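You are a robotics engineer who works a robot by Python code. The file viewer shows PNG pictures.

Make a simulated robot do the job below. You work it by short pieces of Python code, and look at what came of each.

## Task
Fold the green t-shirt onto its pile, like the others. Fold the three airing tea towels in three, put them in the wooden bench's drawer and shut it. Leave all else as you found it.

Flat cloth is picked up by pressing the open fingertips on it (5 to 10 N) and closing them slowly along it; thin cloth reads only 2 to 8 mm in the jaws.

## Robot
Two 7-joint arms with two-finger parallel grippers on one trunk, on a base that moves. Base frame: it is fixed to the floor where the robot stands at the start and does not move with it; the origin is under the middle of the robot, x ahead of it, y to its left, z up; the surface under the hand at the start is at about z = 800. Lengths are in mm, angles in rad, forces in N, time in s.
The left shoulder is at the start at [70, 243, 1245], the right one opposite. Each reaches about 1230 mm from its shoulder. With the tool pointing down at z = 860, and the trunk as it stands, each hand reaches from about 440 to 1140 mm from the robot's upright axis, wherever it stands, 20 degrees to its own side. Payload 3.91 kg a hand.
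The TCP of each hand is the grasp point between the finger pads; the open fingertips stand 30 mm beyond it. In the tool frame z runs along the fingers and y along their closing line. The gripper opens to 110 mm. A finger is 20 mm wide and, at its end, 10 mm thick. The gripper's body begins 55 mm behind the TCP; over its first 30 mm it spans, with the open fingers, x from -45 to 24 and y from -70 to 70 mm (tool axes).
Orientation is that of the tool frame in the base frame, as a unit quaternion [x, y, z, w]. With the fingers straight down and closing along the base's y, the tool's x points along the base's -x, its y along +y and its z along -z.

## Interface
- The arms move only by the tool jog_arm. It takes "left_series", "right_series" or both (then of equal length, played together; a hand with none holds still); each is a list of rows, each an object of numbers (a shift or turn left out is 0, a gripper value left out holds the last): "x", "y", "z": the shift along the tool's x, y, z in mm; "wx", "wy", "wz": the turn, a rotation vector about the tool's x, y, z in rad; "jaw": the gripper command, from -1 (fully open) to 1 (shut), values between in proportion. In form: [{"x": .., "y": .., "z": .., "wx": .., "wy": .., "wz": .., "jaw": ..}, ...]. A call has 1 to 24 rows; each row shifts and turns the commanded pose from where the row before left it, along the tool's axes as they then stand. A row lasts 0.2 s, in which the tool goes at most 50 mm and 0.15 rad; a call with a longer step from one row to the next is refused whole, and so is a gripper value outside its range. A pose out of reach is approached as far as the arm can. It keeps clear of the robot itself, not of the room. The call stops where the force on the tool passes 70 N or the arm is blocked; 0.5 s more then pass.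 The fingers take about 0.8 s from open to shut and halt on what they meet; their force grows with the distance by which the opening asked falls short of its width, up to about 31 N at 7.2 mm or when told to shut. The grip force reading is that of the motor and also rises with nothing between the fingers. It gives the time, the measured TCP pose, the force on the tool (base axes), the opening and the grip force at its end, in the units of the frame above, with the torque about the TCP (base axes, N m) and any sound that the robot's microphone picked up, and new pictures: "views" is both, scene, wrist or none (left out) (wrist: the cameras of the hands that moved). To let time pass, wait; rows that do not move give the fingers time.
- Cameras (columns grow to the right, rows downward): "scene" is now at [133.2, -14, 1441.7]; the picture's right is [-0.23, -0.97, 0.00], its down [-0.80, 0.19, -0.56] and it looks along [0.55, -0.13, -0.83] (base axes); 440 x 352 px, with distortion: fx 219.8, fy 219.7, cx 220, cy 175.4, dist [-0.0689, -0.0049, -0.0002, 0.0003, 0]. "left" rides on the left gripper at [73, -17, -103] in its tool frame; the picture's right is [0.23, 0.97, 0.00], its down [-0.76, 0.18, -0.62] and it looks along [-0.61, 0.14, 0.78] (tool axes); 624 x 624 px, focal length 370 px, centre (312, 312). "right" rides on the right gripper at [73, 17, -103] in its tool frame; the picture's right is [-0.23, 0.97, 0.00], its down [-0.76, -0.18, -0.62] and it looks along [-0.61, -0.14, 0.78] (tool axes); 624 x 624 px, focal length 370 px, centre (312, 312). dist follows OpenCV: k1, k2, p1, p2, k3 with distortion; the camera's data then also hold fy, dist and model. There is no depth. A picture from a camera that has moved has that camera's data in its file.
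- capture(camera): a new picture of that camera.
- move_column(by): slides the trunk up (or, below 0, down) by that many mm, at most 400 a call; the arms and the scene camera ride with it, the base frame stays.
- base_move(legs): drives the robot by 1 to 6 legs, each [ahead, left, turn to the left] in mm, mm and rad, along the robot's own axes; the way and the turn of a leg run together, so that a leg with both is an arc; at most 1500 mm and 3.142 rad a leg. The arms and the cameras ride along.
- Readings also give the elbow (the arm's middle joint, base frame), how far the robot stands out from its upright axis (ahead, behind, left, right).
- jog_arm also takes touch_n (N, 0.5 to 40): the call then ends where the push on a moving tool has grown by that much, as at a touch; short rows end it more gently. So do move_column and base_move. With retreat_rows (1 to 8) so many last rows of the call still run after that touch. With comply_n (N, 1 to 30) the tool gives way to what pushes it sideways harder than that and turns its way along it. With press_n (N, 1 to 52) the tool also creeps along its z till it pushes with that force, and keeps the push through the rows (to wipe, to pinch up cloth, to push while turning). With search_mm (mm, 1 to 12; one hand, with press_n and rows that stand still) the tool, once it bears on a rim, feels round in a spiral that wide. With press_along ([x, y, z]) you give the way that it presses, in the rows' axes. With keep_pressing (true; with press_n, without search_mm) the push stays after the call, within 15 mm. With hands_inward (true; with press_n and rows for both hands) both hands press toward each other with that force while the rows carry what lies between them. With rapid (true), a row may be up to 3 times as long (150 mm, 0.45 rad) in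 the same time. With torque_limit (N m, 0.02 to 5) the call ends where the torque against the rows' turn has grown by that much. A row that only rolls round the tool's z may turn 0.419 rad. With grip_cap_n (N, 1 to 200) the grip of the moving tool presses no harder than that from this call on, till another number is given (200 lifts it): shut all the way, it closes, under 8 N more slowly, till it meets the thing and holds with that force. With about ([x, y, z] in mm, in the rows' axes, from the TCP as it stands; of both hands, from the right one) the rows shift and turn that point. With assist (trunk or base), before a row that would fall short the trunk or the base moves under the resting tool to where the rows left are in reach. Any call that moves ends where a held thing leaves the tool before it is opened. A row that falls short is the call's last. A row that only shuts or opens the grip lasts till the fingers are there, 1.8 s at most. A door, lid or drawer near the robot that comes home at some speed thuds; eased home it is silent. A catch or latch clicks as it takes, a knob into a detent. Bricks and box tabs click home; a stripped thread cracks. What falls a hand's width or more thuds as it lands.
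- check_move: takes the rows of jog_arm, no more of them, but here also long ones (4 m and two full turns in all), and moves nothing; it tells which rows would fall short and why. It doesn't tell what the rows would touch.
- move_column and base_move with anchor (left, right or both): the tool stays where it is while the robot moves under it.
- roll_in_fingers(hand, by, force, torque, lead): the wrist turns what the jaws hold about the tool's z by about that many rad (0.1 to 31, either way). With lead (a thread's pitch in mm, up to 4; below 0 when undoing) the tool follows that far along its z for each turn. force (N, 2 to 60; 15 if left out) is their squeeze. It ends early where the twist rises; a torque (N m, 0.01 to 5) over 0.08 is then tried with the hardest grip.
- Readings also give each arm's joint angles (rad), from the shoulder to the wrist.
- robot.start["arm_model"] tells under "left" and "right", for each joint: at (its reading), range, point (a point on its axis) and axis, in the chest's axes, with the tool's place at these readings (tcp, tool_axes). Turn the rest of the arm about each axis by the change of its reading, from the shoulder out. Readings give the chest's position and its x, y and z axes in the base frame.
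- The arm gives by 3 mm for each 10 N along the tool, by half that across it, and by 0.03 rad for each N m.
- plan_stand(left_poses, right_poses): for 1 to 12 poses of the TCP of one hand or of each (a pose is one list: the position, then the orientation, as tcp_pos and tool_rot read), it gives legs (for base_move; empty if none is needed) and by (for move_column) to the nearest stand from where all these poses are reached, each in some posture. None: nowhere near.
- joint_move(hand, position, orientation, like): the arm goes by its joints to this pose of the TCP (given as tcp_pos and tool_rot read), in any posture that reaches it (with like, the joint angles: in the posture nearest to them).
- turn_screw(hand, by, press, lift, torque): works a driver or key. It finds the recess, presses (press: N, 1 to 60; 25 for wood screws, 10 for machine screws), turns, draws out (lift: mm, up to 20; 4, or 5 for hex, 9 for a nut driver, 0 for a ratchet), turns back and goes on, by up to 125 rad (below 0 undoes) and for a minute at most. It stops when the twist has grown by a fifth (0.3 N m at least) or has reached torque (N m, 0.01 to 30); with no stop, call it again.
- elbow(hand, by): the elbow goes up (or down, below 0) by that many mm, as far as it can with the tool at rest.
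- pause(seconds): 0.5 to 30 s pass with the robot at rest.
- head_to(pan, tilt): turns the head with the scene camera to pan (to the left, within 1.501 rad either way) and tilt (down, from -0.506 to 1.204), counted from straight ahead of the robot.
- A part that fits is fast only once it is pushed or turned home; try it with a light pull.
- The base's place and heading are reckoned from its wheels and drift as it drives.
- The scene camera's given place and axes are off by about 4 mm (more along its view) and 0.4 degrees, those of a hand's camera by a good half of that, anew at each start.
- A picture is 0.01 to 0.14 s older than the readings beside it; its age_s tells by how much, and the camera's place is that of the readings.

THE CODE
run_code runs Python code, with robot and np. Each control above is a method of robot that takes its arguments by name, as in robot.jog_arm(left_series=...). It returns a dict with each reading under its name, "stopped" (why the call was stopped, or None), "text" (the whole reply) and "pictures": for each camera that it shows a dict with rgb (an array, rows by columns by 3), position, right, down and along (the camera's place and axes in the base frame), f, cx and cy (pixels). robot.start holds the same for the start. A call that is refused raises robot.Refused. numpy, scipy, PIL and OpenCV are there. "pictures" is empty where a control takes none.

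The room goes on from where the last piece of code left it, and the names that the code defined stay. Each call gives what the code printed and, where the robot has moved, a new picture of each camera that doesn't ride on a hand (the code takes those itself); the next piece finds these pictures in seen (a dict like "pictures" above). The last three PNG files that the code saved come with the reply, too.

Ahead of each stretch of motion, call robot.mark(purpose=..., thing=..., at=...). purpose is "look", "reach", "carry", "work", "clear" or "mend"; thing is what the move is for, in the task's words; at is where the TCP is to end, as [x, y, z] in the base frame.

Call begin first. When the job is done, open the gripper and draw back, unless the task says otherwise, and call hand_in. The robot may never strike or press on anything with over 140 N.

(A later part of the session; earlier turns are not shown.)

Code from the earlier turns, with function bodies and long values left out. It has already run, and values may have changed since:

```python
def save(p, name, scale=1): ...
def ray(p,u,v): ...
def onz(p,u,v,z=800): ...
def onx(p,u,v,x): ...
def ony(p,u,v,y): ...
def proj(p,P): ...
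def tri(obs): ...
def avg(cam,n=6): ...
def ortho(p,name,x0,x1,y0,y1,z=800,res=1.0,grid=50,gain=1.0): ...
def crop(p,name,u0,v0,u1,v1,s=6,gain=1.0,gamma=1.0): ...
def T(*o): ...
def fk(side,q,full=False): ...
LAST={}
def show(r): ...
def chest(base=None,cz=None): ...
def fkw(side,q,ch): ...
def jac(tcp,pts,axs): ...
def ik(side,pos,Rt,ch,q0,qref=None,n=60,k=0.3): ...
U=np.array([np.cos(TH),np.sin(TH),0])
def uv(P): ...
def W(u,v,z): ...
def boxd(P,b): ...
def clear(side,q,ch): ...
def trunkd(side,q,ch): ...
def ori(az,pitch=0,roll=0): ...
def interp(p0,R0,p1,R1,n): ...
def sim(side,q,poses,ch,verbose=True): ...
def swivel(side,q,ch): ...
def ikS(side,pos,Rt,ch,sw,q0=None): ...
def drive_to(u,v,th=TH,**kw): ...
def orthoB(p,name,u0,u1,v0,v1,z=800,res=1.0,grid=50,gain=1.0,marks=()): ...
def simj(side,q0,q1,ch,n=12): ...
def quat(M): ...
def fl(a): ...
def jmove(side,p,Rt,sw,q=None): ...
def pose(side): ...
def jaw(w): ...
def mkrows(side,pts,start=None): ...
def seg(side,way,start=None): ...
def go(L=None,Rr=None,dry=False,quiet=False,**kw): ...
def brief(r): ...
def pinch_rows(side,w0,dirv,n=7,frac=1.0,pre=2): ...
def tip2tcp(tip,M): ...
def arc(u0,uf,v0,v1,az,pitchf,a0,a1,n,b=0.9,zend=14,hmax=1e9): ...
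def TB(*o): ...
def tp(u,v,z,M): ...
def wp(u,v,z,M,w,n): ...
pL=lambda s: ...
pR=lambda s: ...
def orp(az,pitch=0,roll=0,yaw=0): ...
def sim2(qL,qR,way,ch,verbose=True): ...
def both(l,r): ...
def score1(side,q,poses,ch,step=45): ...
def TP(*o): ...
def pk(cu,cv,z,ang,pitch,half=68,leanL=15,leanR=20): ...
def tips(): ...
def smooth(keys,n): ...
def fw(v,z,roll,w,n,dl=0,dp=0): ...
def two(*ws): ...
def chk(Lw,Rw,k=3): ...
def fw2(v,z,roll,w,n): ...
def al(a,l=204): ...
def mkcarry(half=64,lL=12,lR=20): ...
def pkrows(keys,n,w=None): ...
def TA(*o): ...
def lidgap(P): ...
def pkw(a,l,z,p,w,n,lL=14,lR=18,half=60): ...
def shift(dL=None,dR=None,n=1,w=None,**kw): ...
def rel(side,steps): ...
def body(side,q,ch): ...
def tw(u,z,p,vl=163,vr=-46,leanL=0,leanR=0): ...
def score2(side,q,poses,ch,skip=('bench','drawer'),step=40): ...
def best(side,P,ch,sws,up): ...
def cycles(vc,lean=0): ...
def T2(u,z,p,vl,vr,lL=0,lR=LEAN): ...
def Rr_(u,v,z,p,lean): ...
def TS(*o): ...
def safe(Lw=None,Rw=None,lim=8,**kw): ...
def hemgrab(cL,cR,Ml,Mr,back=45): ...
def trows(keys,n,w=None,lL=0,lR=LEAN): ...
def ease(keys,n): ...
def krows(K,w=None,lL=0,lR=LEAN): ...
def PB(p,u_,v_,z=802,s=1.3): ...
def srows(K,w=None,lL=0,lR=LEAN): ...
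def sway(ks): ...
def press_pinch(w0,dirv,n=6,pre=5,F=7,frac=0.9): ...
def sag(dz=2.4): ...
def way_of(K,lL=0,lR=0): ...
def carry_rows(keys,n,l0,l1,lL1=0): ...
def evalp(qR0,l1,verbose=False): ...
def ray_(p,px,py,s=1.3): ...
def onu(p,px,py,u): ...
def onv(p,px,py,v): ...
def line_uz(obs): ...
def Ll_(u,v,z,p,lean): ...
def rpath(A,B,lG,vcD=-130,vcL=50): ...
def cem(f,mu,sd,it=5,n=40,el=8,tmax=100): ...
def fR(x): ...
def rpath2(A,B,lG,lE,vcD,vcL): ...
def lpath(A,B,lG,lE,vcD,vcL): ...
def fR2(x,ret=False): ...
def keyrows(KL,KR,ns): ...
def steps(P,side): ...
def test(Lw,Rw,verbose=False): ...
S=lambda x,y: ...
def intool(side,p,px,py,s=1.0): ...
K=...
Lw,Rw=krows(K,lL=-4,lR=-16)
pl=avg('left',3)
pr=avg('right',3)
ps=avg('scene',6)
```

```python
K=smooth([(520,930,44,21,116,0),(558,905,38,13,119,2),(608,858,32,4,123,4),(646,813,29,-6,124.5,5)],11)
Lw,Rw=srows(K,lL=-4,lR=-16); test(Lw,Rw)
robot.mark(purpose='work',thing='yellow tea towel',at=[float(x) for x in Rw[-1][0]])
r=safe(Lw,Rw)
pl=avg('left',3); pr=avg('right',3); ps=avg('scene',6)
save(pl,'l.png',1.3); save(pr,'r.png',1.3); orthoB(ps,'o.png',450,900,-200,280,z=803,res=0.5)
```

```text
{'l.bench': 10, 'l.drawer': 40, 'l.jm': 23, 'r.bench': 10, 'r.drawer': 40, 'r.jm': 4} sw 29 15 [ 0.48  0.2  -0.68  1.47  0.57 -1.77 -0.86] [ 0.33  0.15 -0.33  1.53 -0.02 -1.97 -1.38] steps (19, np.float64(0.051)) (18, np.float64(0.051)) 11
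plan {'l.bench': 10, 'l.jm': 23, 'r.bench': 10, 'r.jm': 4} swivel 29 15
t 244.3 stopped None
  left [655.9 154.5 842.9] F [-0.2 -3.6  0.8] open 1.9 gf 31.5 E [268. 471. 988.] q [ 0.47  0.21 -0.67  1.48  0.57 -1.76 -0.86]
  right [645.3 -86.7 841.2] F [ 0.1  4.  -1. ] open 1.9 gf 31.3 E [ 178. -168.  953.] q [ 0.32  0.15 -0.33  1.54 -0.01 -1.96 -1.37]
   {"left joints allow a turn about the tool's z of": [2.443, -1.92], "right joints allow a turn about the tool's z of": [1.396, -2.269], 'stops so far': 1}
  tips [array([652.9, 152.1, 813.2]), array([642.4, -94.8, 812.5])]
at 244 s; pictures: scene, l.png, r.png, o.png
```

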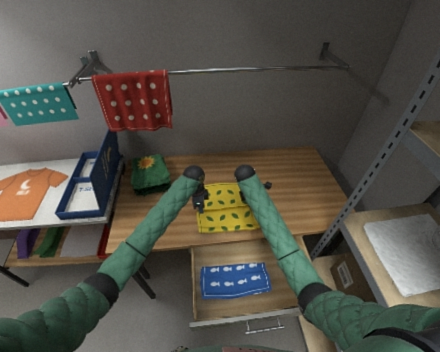

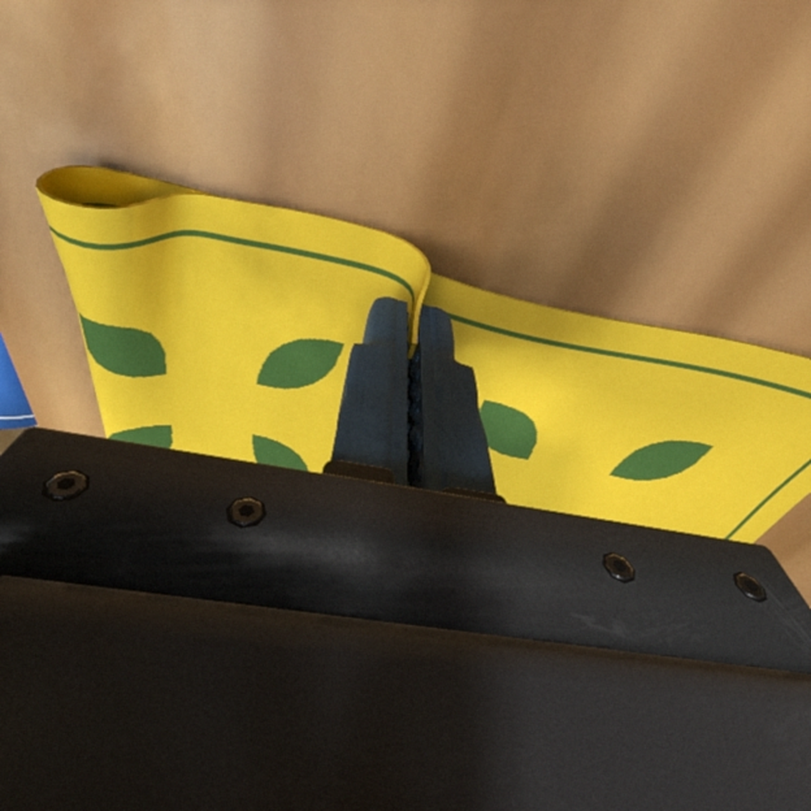

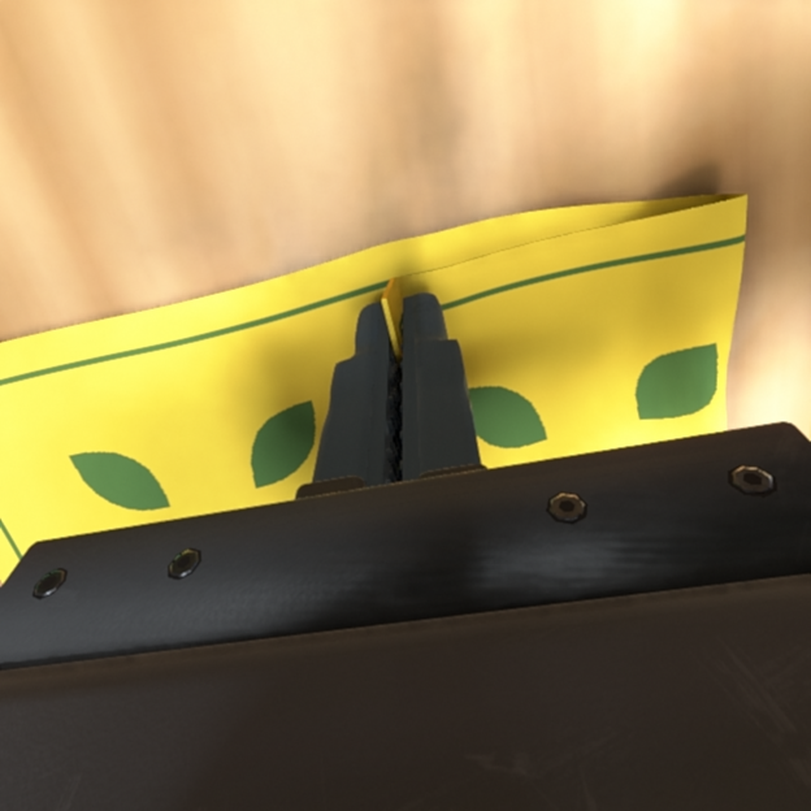

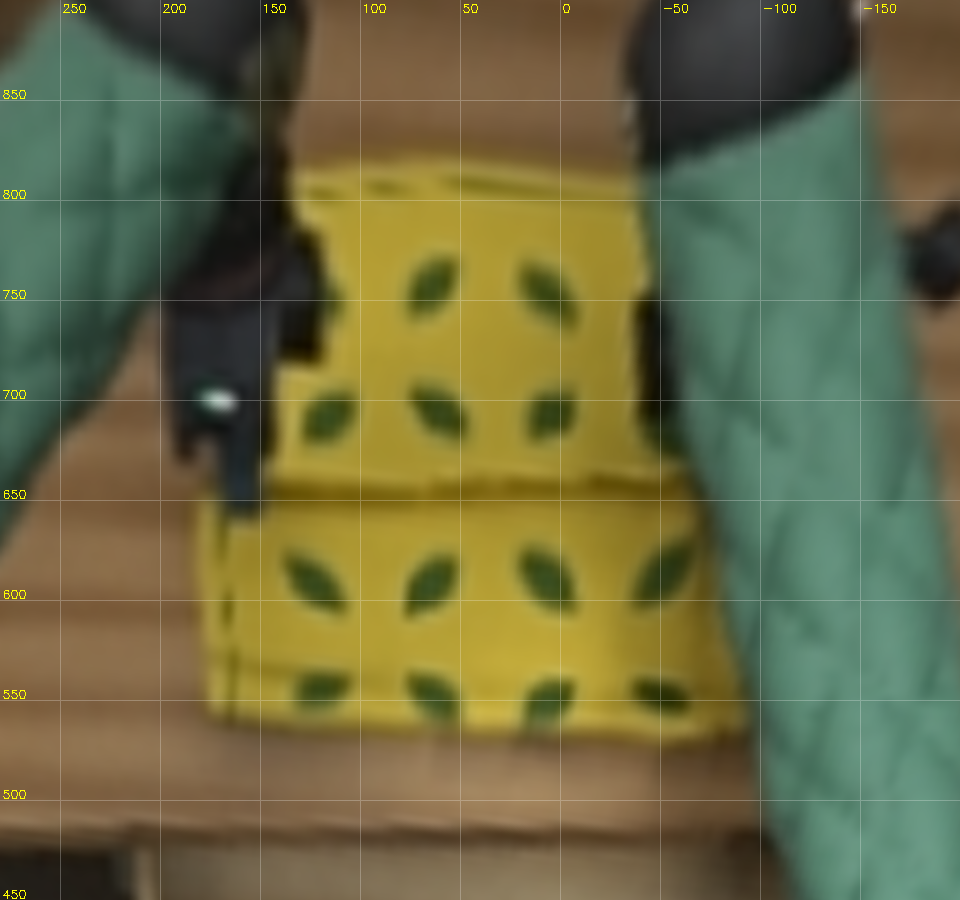

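```python
print('near crease',PB(pl,36,183,812),PB(pr,747,195,810))
robot.mark(purpose='reach',thing='yellow tea towel',at=[float(x) for x in W(793,-95,833)])
KL=[(651,153.5,813,-6,-4,0),(660,153,814,-6,-4,22),(692,153,815,-4,-3,30),(760,152,845,0,0,32),(797,152,828,0,0,32)]
KR=[(641,-95.5,813,-6,-16,0),(650,-95,814,-6,-16,22),(682,-95,815,-4,-14,30),(752,-96,845,0,-8,32),(791,-97,828,0,-5,32)]
Lw,Rw=keyrows(KL,KR,[2,3,3,3]); test(Lw,Rw)
r=safe(Lw,Rw)
pl=avg('left',3); pr=avg('right',3); ps=avg('scene',6)
save(pl,'l.png',1.3); save(pr,'r.png',1.3); orthoB(ps,'o.png',450,900,-200,280,z=803,res=0.5)
```

```text
near crease [541.  165.3] [ 533.  -109.6]
{'l.bench': 11, 'l.drawer': 41, 'l.jm': 23, 'r.bench': 10, 'r.drawer': 40, 'r.jm': 4} sw 32 12 [ 0.7   0.12 -0.7   1.12  0.51 -1.63 -0.98] [ 0.56  0.09 -0.23  1.2   0.11 -1.74 -1.44] steps (28, np.float64(0.038)) (29, np.float64(0.051)) 11
plan {'l.bench': 11, 'l.jm': 23, 'r.bench': 10, 'r.jm': 4} swivel 32 12
t 247.2 stopped None
  left [796.5 153.2 857.6] F [0.1 0.1 0.3] open 29.8 gf 0.0 E [ 364.  424. 1054.] q [ 0.7   0.13 -0.71  1.14  0.51 -1.64 -0.96]
  right [790.3 -95.  858. ] F [ 0.1  0.2 -0.1] open 30.1 gf 0.0 E [ 286. -146. 1008.] q [ 0.54  0.1  -0.24  1.23  0.11 -1.74 -1.44]
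   {"left joints allow a turn about the tool's z of": [2.269, -2.793], "right joints allow a turn about the tool's z of": [2.094, -1.92], 'stops so far': 1}
  tips [array([796.3, 153.2, 827.6]), array([790.3, -97.8, 828.1])]
at 247 s; pictures: scene, l.png, r.png, o.png
```

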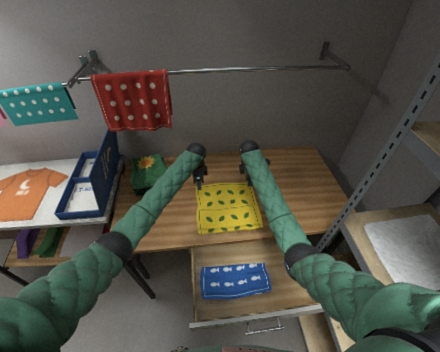

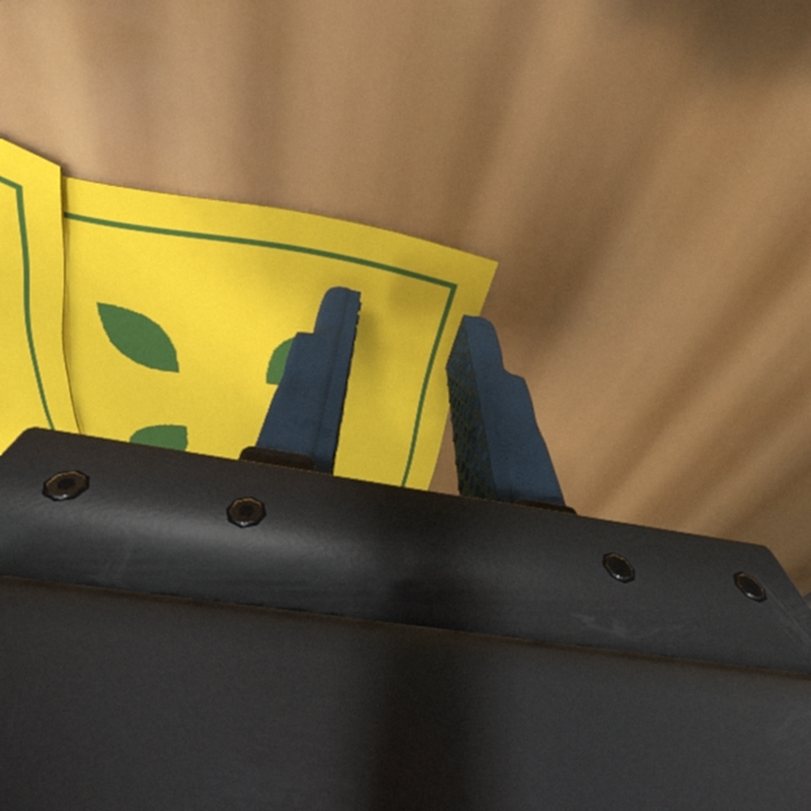

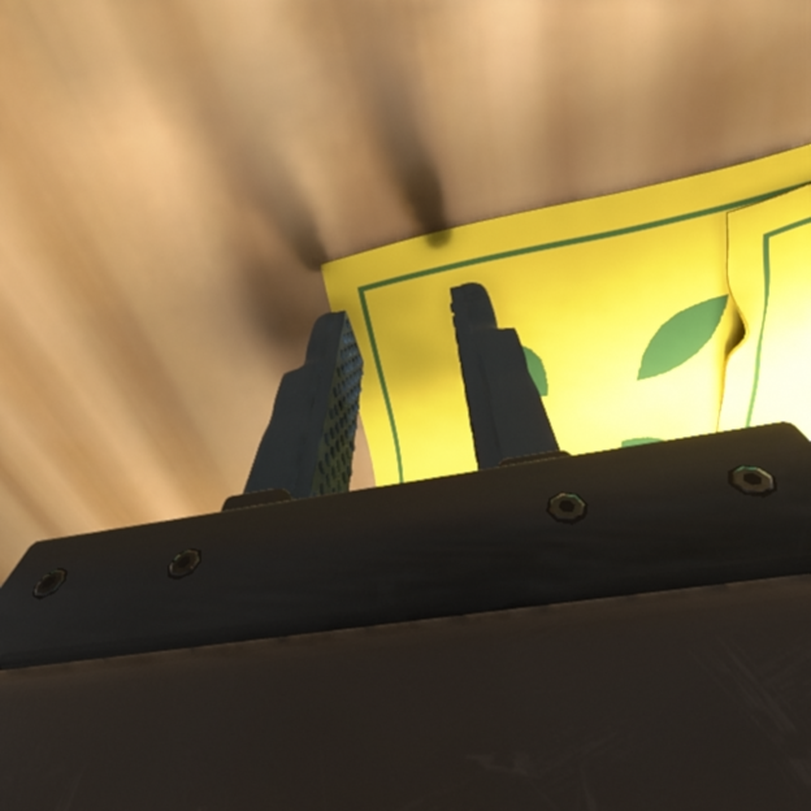

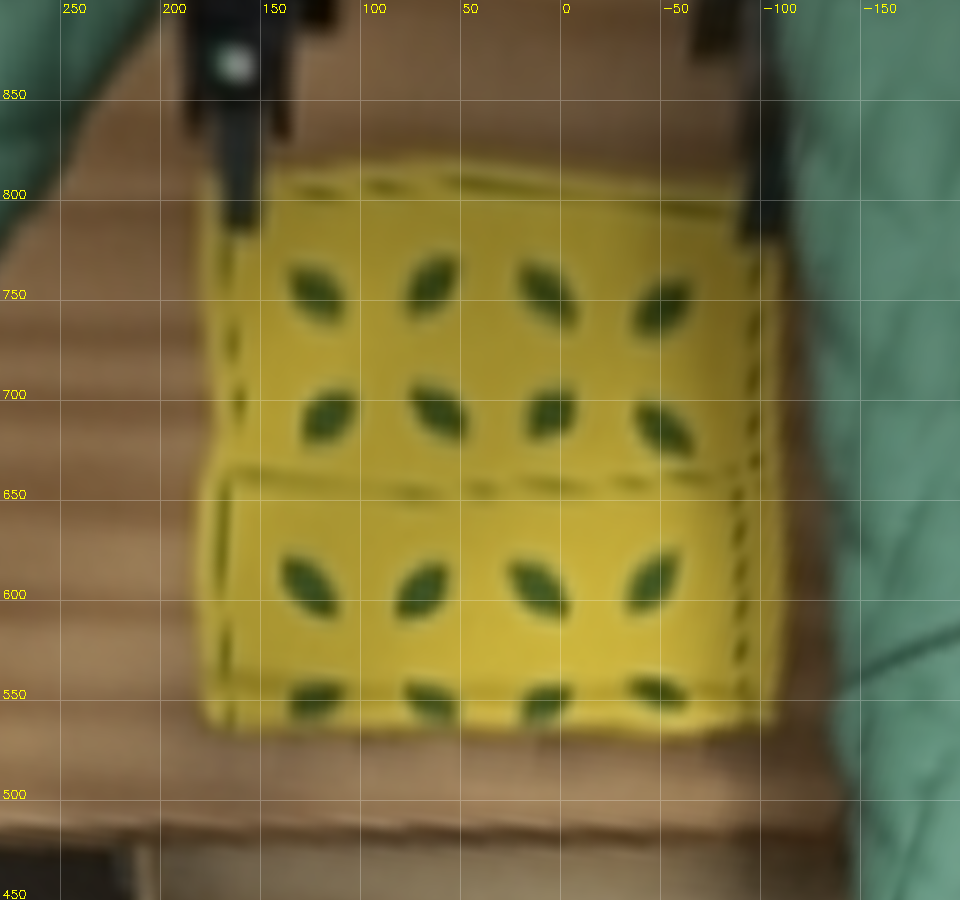

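```python
print('inner hem',PB(pl,61,166,805),PB(pr,728,212,805))
cL=PB(pl,498,262,803); cR=PB(pr,321,265,803); print(cL,cR)
Ml=Ll_(0,0,0,0,0)[1]; Mr=Rr_(0,0,0,0,-5)[1]
Lw=seg('left',[(tp(cL[0]-23,cL[1]-19,811,Ml),Ml,31,1),(tp(cL[0]-23,cL[1]-19,806,Ml),Ml,31,1)])
Rw=seg('right',[(tp(cR[0]-23,cR[1]+19,811,Mr),Mr,31,1),(tp(cR[0]-23,cR[1]+19,806,Mr),Mr,31,1)])
r=safe(Lw,Rw)
press_pinch(30,-U); sag()
pl=avg('left',3); pr=avg('right',3)
save(pl,'l.png',1.3); save(pr,'r.png',1.3)
```

```text
inner hem [687.2 169.5] [ 684.5 -104.2]
[823.7 171.4] [ 816.3 -115.7]
plan {'l.bench': 5, 'r.bench': 5} swivel 32 12
t 248.1 stopped None
  left [800.6 152.6 836.7] F [ 0.2  0.  -0.1] open 29.8 gf 0.0 E [ 365.  418. 1054.] q [ 0.7   0.12 -0.72  1.1   0.5  -1.59 -0.98]
  right [793.5 -94.1 836.8] F [0.  0.  0.4] open 30.1 gf 0.0 E [ 288. -139. 1009.] q [ 0.55  0.08 -0.22  1.18  0.1  -1.7  -1.44]
   {"left joints allow a turn about the tool's z of": [2.269, -2.967], "right joints allow a turn about the tool's z of": [2.094, -1.92], 'stops so far': 1}
  tips [array([800.7, 152.7, 806.7]), array([793.4, -96.7, 806.9])]
t 250.8 stopped None
  left [788.2 152.9 831.7] F [ 1.4 -1.5  6.4] open 1.9 gf 30.8 E [ 355.  423. 1046.] q [ 0.67  0.13 -0.72  1.13  0.5  -1.59 -0.97]
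  right [780.8 -94.6 832.5] F [1.7 1.  5.8] open 0.0 gf 24.2 E [ 275. -142. 1000.] q [ 0.52  0.09 -0.22  1.21  0.1  -1.7  -1.44]
   {'left_mean force': [1.83, -1.06, 6.91], 'right_mean force': [2.15, 0.8, 7.27], "left joints allow a turn about the tool's z of": [2.269, -2.793], "right joints allow a turn about the tool's z of": [2.094, -1.92], 'stops so far': 1}
  tips [array([788.4, 152.9, 801.7]), array([780.9, -97.1, 802.6])]
at 251 s; pictures: scene, l.png, r.png
```

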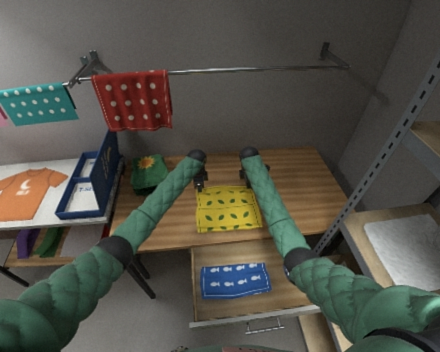

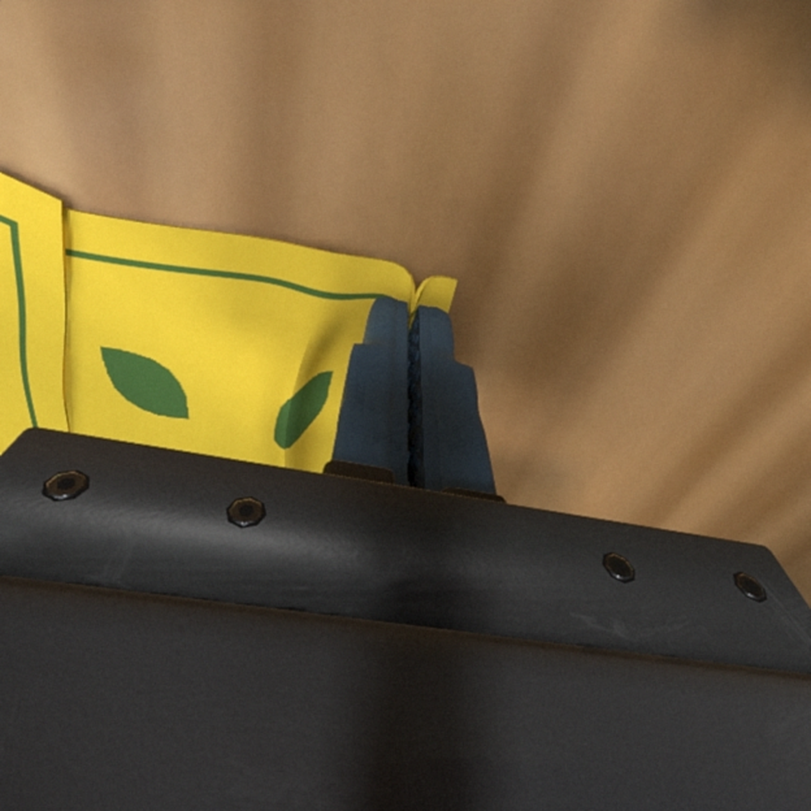

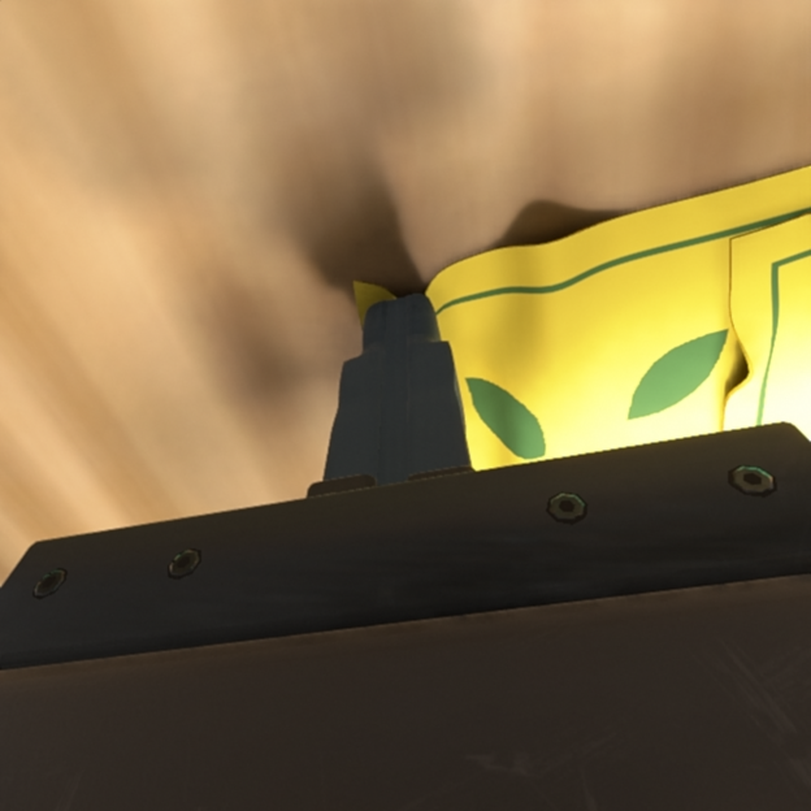

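```python
robot.mark(purpose='mend',thing='yellow tea towel',at=[float(x) for x in W(788,-94,833)])
Rw=seg('right',[(tp(788,-97,802,Mr),Mr,15,2),(tp(793,-97,804,Mr),Mr,28,1),(tp(790,-97,816,Mr),Mr,42,2)])
r=safe(None,Rw)
pl=avg('left',3); pr=avg('right',3)
crop(pl,'l.png',200,140,400,320,s=5); save(pr,'r.png',1.3)
```

```text
plan {'l.bench': 0, 'r.bench': 1} swivel 32 12
t 252.7 stopped None
  left [788.1 153.  831.7] F [ 1.  -1.1  5.9] open 1.9 gf 31.3 E [ 355.  423. 1046.] q [ 0.67  0.13 -0.72  1.13  0.5  -1.59 -0.97]
  right [789.3 -93.4 845.4] F [ 0.4 -0.1  0.1] open 41.6 gf 0.1 E [ 285. -142. 1007.] q [ 0.54  0.09 -0.23  1.2   0.1  -1.73 -1.44]
   {"right joints allow a turn about the tool's z of": [2.094, -1.92], 'stops so far': 1}
  tips [array([788.3, 153. , 801.7]), array([789.1, -96. , 815.5])]
at 253 s; pictures: scene, l.png, r.png
```

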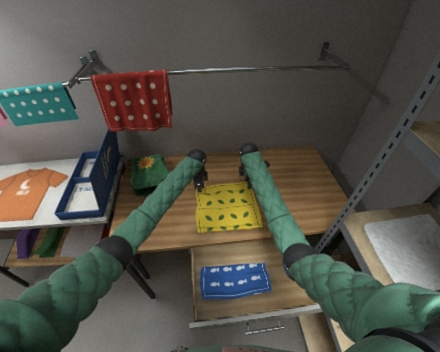

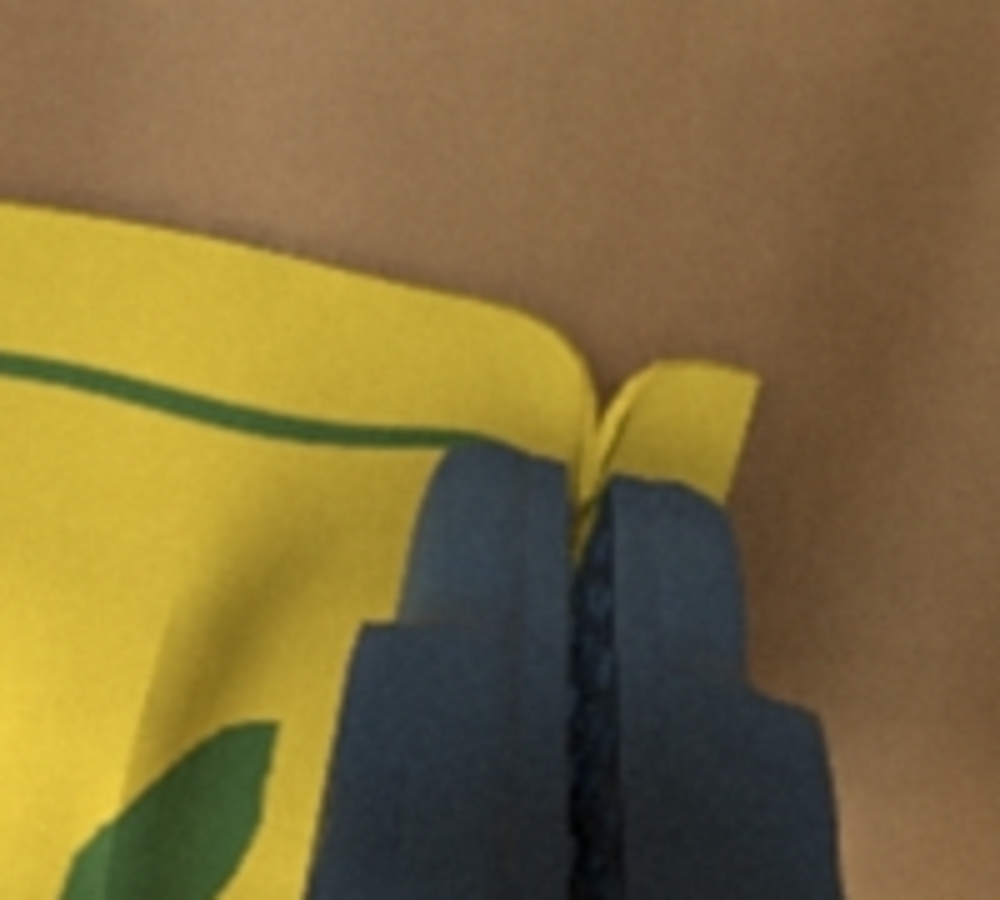

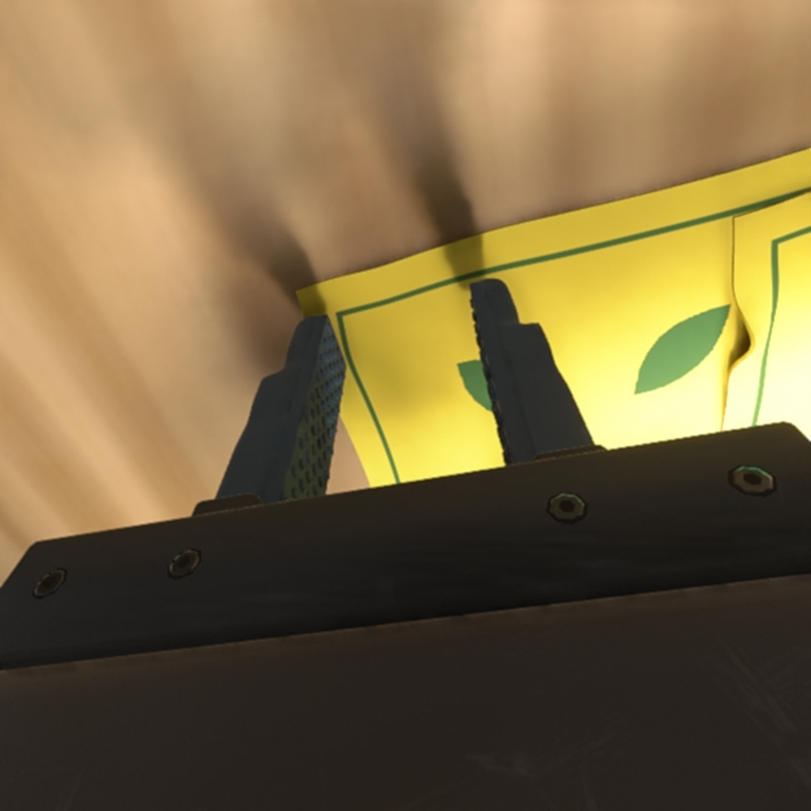

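```python
cR=PB(pr,297,290,803); print(cR)
Mr=Rr_(0,0,0,0.5,-1)[1]
Rw=seg('right',[(tp(cR[0]-26,cR[1]+21,806,Mr),Mr,42,2)])
r=safe(None,Rw)
r=robot.jog_arm(right_series=pinch_rows('right',42,-U,n=9,frac=0.75,pre=5),press_n=8); LAST.update(r); brief(r); print(tips())
LAST['right_tcp_pos']=list(np.array(LAST['right_tcp_pos'])-[0,0,2.4]); LAST['left_tcp_pos']=list(np.array(LAST['left_tcp_pos'])-[0,0,2.0])
pr=avg('right',3); save(pr,'r.png',1.3)
```

```text
[ 822.  -110.9]
plan {'l.bench': 1, 'r.bench': 5} swivel 32 10
t 254.0 stopped None
  left [788.1 153.  831.7] F [ 1.  -1.   6.2] open 1.9 gf 31.1 E [ 355.  423. 1046.] q [ 0.67  0.13 -0.72  1.13  0.5  -1.59 -0.97]
  right [795.6 -90.8 835.7] F [0.2 0.  0.1] open 41.6 gf 0.0 E [ 288. -138. 1009.] q [ 0.55  0.08 -0.2   1.17  0.14 -1.69 -1.45]
   {"right joints allow a turn about the tool's z of": [2.094, -1.92], 'stops so far': 1}
  tips [array([788.3, 153. , 801.7]), array([795.8, -91.5, 805.7])]
t 257.4 stopped None
  left [787.6 153.3 831.7] F [ 0.  -0.6  5.8] open 1.9 gf 31.7 E [ 355.  423. 1046.] q [ 0.67  0.13 -0.72  1.13  0.5  -1.59 -0.97]
  right [782.  -90.4 831.9] F [ 2.3 -0.1  8.3] open 2.9 gf 5.4 E [ 273. -141.  999.] q [ 0.52  0.08 -0.2   1.22  0.15 -1.68 -1.45]
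   {'left_mean force': [-0.18, -0.29, 6.13], 'right_mean force': [2.27, -0.1, 7.92], "right joints allow a turn about the tool's z of": [2.094, -1.92], 'stops so far': 1}
[array([787.8, 153.3, 801.7]), array([782.4, -91. , 801.9])]
at 257 s; pictures: scene, r.png
```

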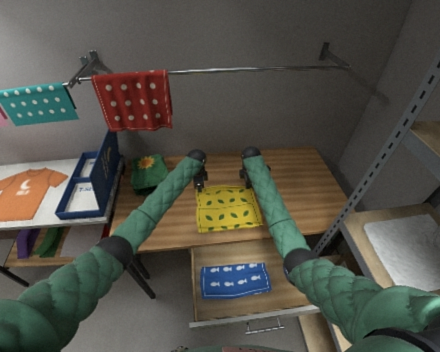

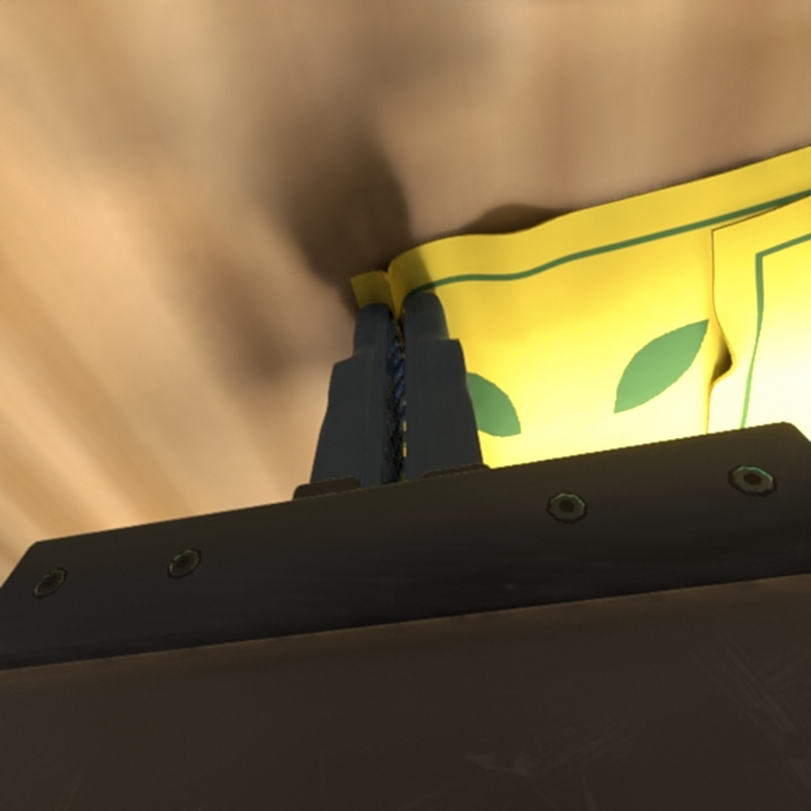

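```python
def arc2(pL,pR,eL,eR,n=12,h=86,zend=819,p1=38,lR0=-1,lR1=-4,lL0=0):
    Lw=[];Rw=[]
    for i in range(1,n+1):
        s=i/n; s2=s-np.sin(2*np.pi*s)/(2*np.pi)*0.5; a=np.pi*s2; f=(1-np.cos(a))/2
        z=801+h*np.sin(a)*(1-0.1*s2)+(zend-801)*s2**2
        Lw.append(Ll_(pL[0]+(eL[0]-pL[0])*f,pL[1]+(eL[1]-pL[1])*f,z,p1*s2,lL0)+(0,))
        Rw.append(Rr_(pR[0]+(eR[0]-pR[0])*f,pR[1]+(eR[1]-pR[1])*f,z,p1*s2,lR0+(lR1-lR0)*s2)+(0,))
    return Lw,Rw
Lw,Rw=arc2((787,153),(782,-91),(598,152),(592,-92),n=13)
Lw=[pose('left')+(0,)]+Lw; Rw=[pose('right')+(0,)]+Rw
test(Lw,Rw)
robot.mark(purpose='work',thing='yellow tea towel',at=[float(x) for x in Rw[-1][0]])
r=safe(Lw,Rw)
pl=avg('left',3); pr=avg('right',3); ps=avg('scene',6)
save(pl,'l.png',1.3); save(pr,'r.png',1.3); orthoB(ps,'o.png',450,900,-200,280,z=805,res=0.5)
```

```text
{'l.bench': 0, 'l.drawer': 29, 'l.jm': 38, 'r.bench': 0, 'r.drawer': 29, 'r.jm': 30} sw 34 12 [ 0.27  0.37 -0.9   1.84 -0.1  -1.34 -0.57] [-0.08  0.18 -0.21  1.93 -0.06 -1.18 -1.3 ] steps (36, np.float64(0.076)) (36, np.float64(0.077)) 14
plan {'l.bench': 0, 'r.bench': 0} swivel 34 12
t 260.6 stopped None
  left [578.9 151.2 840.8] F [ 1.1 -0.2  0.3] open 1.9 gf 31.2 E [164. 556. 961.] q [ 0.27  0.37 -0.9   1.83 -0.11 -1.33 -0.56]
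  right [572.2 -90.5 842.5] F [-1.1 -0.6  1.3] open 2.9 gf 4.5 E [ -31. -183.  916.] q [-0.08  0.19 -0.21  1.92 -0.06 -1.18 -1.31]
   {"left joints allow a turn about the tool's z of": [3.84, -1.745], "right joints allow a turn about the tool's z of": [0.698, -3.665], 'stops so far': 1}
  tips [array([597.4, 151.3, 817.1]), array([590.4, -92.5, 818.7])]
at 261 s; pictures: scene, l.png, r.png, o.png
```

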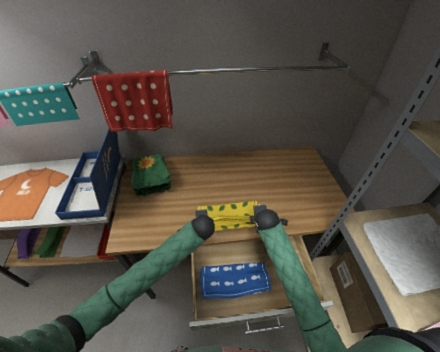

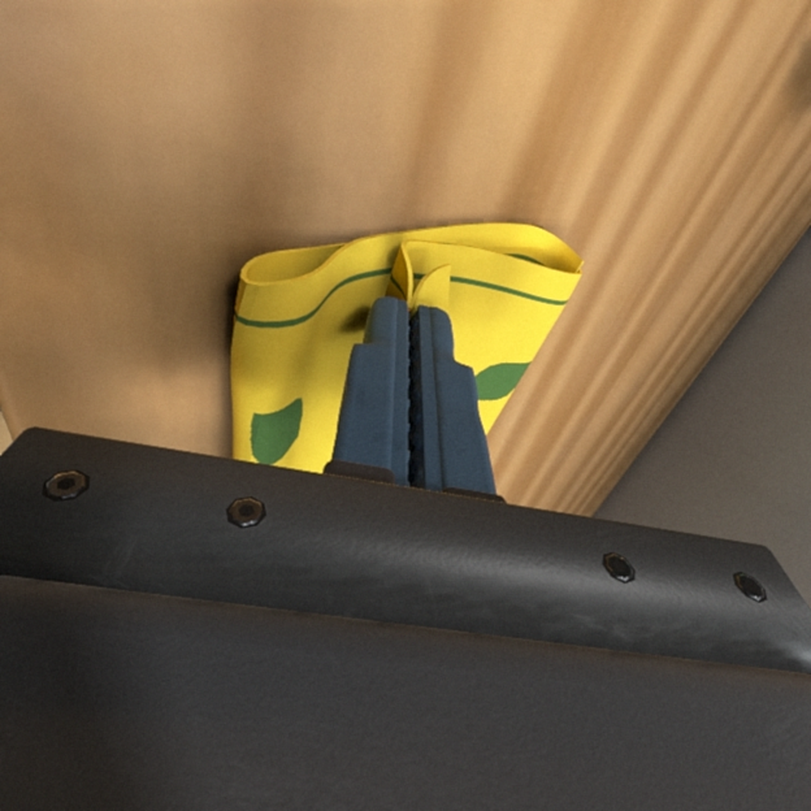

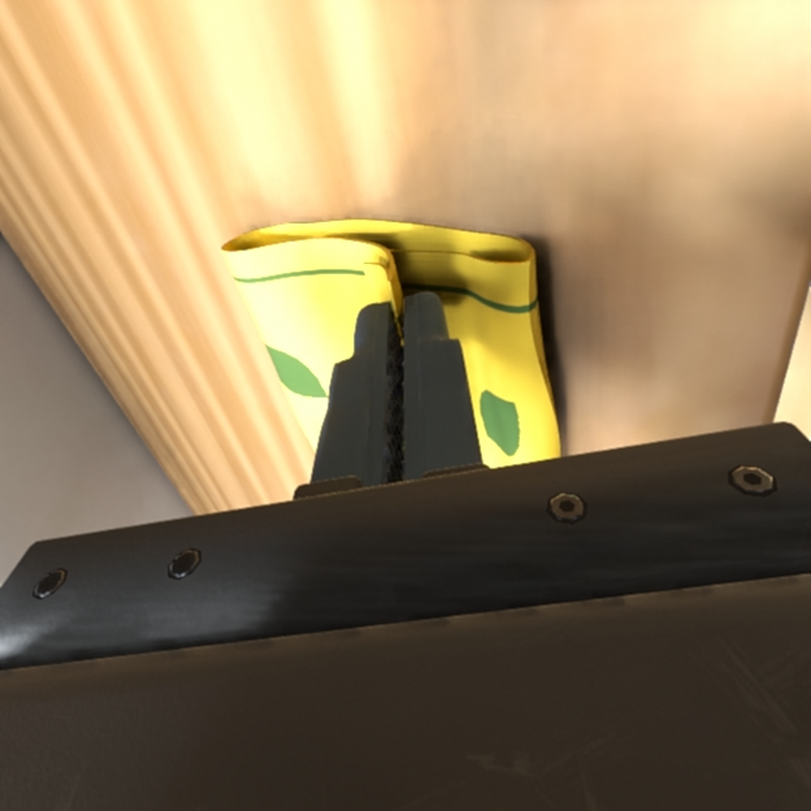

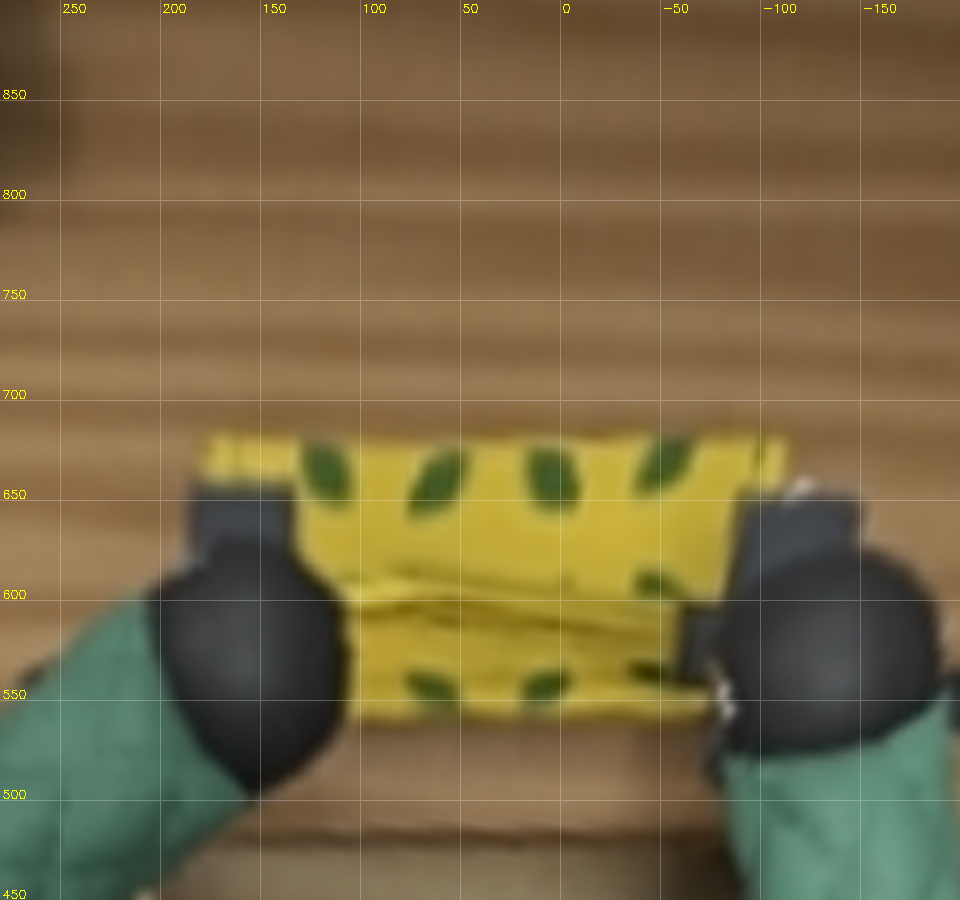

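```python
pl0,pr0=pl,pr
KL=[(598,152,819,38,0,0),(586,152,825,31,0,20),(576,150,840,18,0,30),(622,138,856,6,0,44),(668,127,834,0,0,46)]
KR=[(592,-92,819,38,-4,0),(580,-92,825,31,-4,20),(570,-90,840,18,-4,30),(618,-80,856,6,-3,44),(666,-69,834,0,-2,46)]
Lw,Rw=keyrows(KL,KR,[2,2,3,3]); test(Lw,Rw)
robot.mark(purpose='reach',thing='yellow tea towel',at=[float(x) for x in W(666,-68,834)])
r=safe(Lw,Rw)
pl=avg('left',3); pr=avg('right',3); ps=avg('scene',6)
save(pl,'l.png',1.3); save(pr,'r.png',1.3); orthoB(ps,'o.png',450,750,-200,280,z=808,res=0.5)
```

```text
{'l.bench': 3, 'l.drawer': 33, 'l.jm': 23, 'r.bench': 4, 'r.drawer': 34, 'r.jm': 12} sw 31 10 [ 0.52  0.18 -0.74  1.48  0.48 -1.76 -0.81] [ 0.32  0.1  -0.21  1.57  0.13 -1.87 -1.4 ] steps (22, np.float64(0.116)) (22, np.float64(0.116)) 10
plan {'l.bench': 3, 'l.jm': 23, 'r.bench': 4, 'r.jm': 12} swivel 31 10
t 263.9 stopped None
  left [668.1 127.6 864.9] F [0.4 0.3 0.2] open 46.7 gf 0.0 E [ 289.  460. 1000.] q [ 0.52  0.19 -0.75  1.5   0.48 -1.75 -0.81]
  right [665.9 -68.1 864.1] F [0.3 0.2 0.1] open 46.7 gf 0.0 E [ 176. -144.  949.] q [ 0.31  0.1  -0.22  1.59  0.12 -1.86 -1.39]
   {"left joints allow a turn about the tool's z of": [2.618, -1.92], "right joints allow a turn about the tool's z of": [1.047, -2.094], 'stops so far': 1}
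  tips [array([668.2, 127.6, 834.9]), array([666.1, -69.3, 834.1])]
at 264 s; pictures: scene, l.png, r.png, o.png
```

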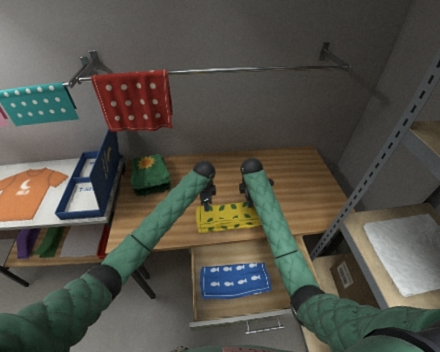

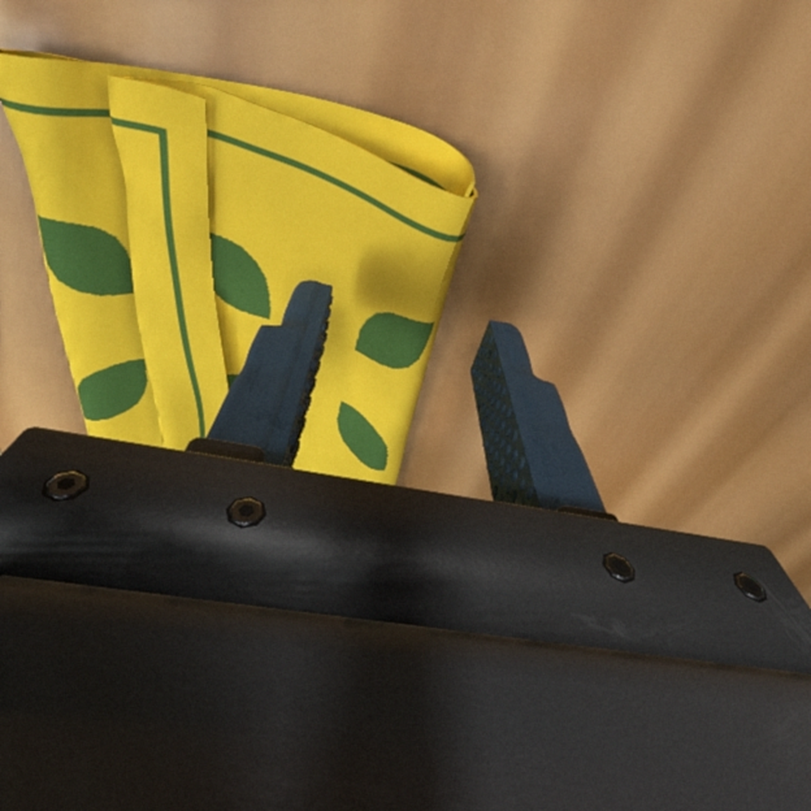

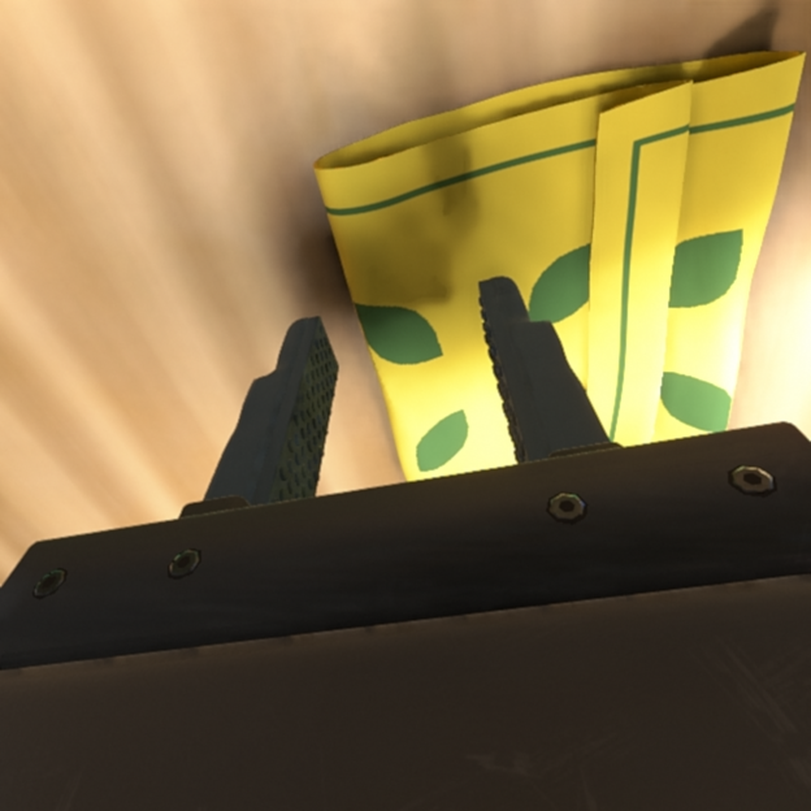

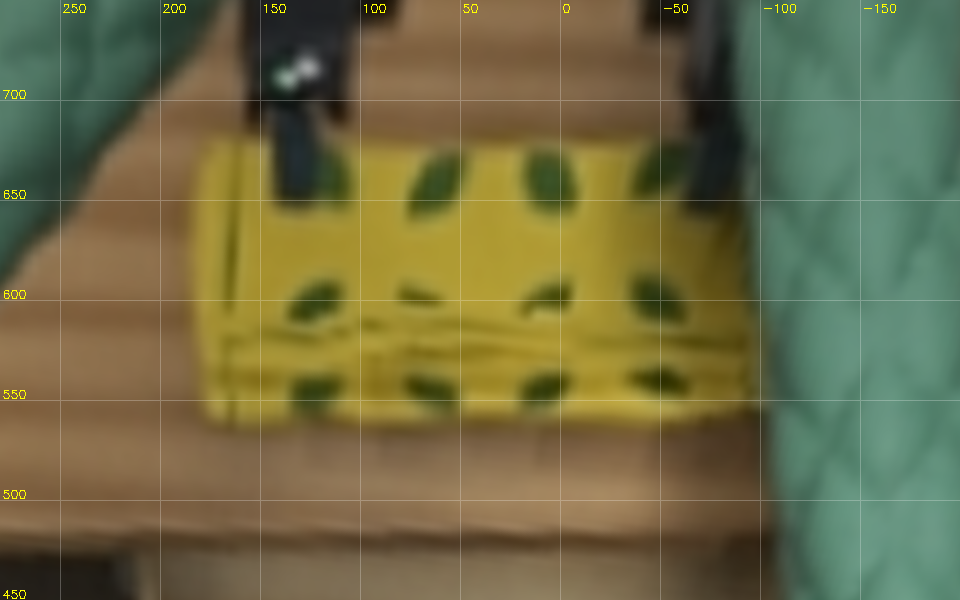

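```python
print('L',[tuple(float(a) for a in PB(pl,*q,z=812)) for q in[(477,191),(460,243),(435,320),(415,405),(397,482)]])
print('R',[tuple(float(a) for a in PB(pr,*q,z=812)) for q in[(314,165),(335,238),(358,315),(383,400),(407,480)]])
eL=PB(pl,437,315,812)[0]; eR=PB(pr,356,310,812)[0]
Lw,Rw=sway([((eL+eR)/2-18,815,29,-2,98.5,(eL-eR)/2,46,2,-2),((eL+eR)/2-18,808,29,-2,98.5,(eL-eR)/2,46,1,-2)])
r=safe(Lw,Rw)
press_pinch(46,-U,n=7,pre=5,F=7,frac=0.85); sag()
pl=avg('left',3); pr=avg('right',3)
save(pl,'l.png',1.3); save(pr,'r.png',1.3)
```

```text
L [(681.8, 165.8), (681.4, 149.3), (680.8, 120.4), (682.9, 80.7), (685.6, 33.7)]
R [(682.7, -116.6), (683.4, -94.7), (684.0, -66.7), (685.0, -28.4), (685.9, 18.0)]
plan {'l.bench': 7, 'r.bench': 7, 'r.jm': 13} swivel 31 10
t 264.8 stopped None
  left [663.9 127.1 837.6] F [0.3 0.3 0.1] open 46.7 gf 0.0 E [284. 455. 996.] q [ 0.51  0.18 -0.75  1.45  0.49 -1.73 -0.82]
  right [667.7 -69.2 838. ] F [ 0.2  0.2 -0.3] open 46.7 gf 0.0 E [ 179. -144.  950.] q [ 0.32  0.1  -0.22  1.52  0.13 -1.85 -1.4 ]
   {"left joints allow a turn about the tool's z of": [2.443, -1.92], "right joints allow a turn about the tool's z of": [1.047, -2.094], 'stops so far': 1}
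  tips [array([662.9, 127. , 807.6]), array([666.7, -70.1, 808. ])]
t 267.8 stopped None
  left [645.  126.7 832.9] F [ 2.3 -2.6  8.2] open 8.6 gf 9.5 E [272. 460. 989.] q [ 0.48  0.19 -0.76  1.48  0.49 -1.73 -0.8 ]
  right [648.8 -67.7 832.7] F [1.9 1.5 6.6] open 7.4 gf 4.4 E [ 162. -146.  944.] q [ 0.29  0.1  -0.22  1.56  0.14 -1.85 -1.39]
   {'left_mean force': [2.08, -1.84, 6.71], 'right_mean force': [1.78, 1.4, 6.07], "left joints allow a turn about the tool's z of": [2.618, -1.92], "right joints allow a turn about the tool's z of": [1.047, -2.094], 'stops so far': 1}
  tips [array([643.9, 126.6, 802.9]), array([647.7, -68.4, 802.7])]
at 268 s; pictures: scene, l.png, r.png
```

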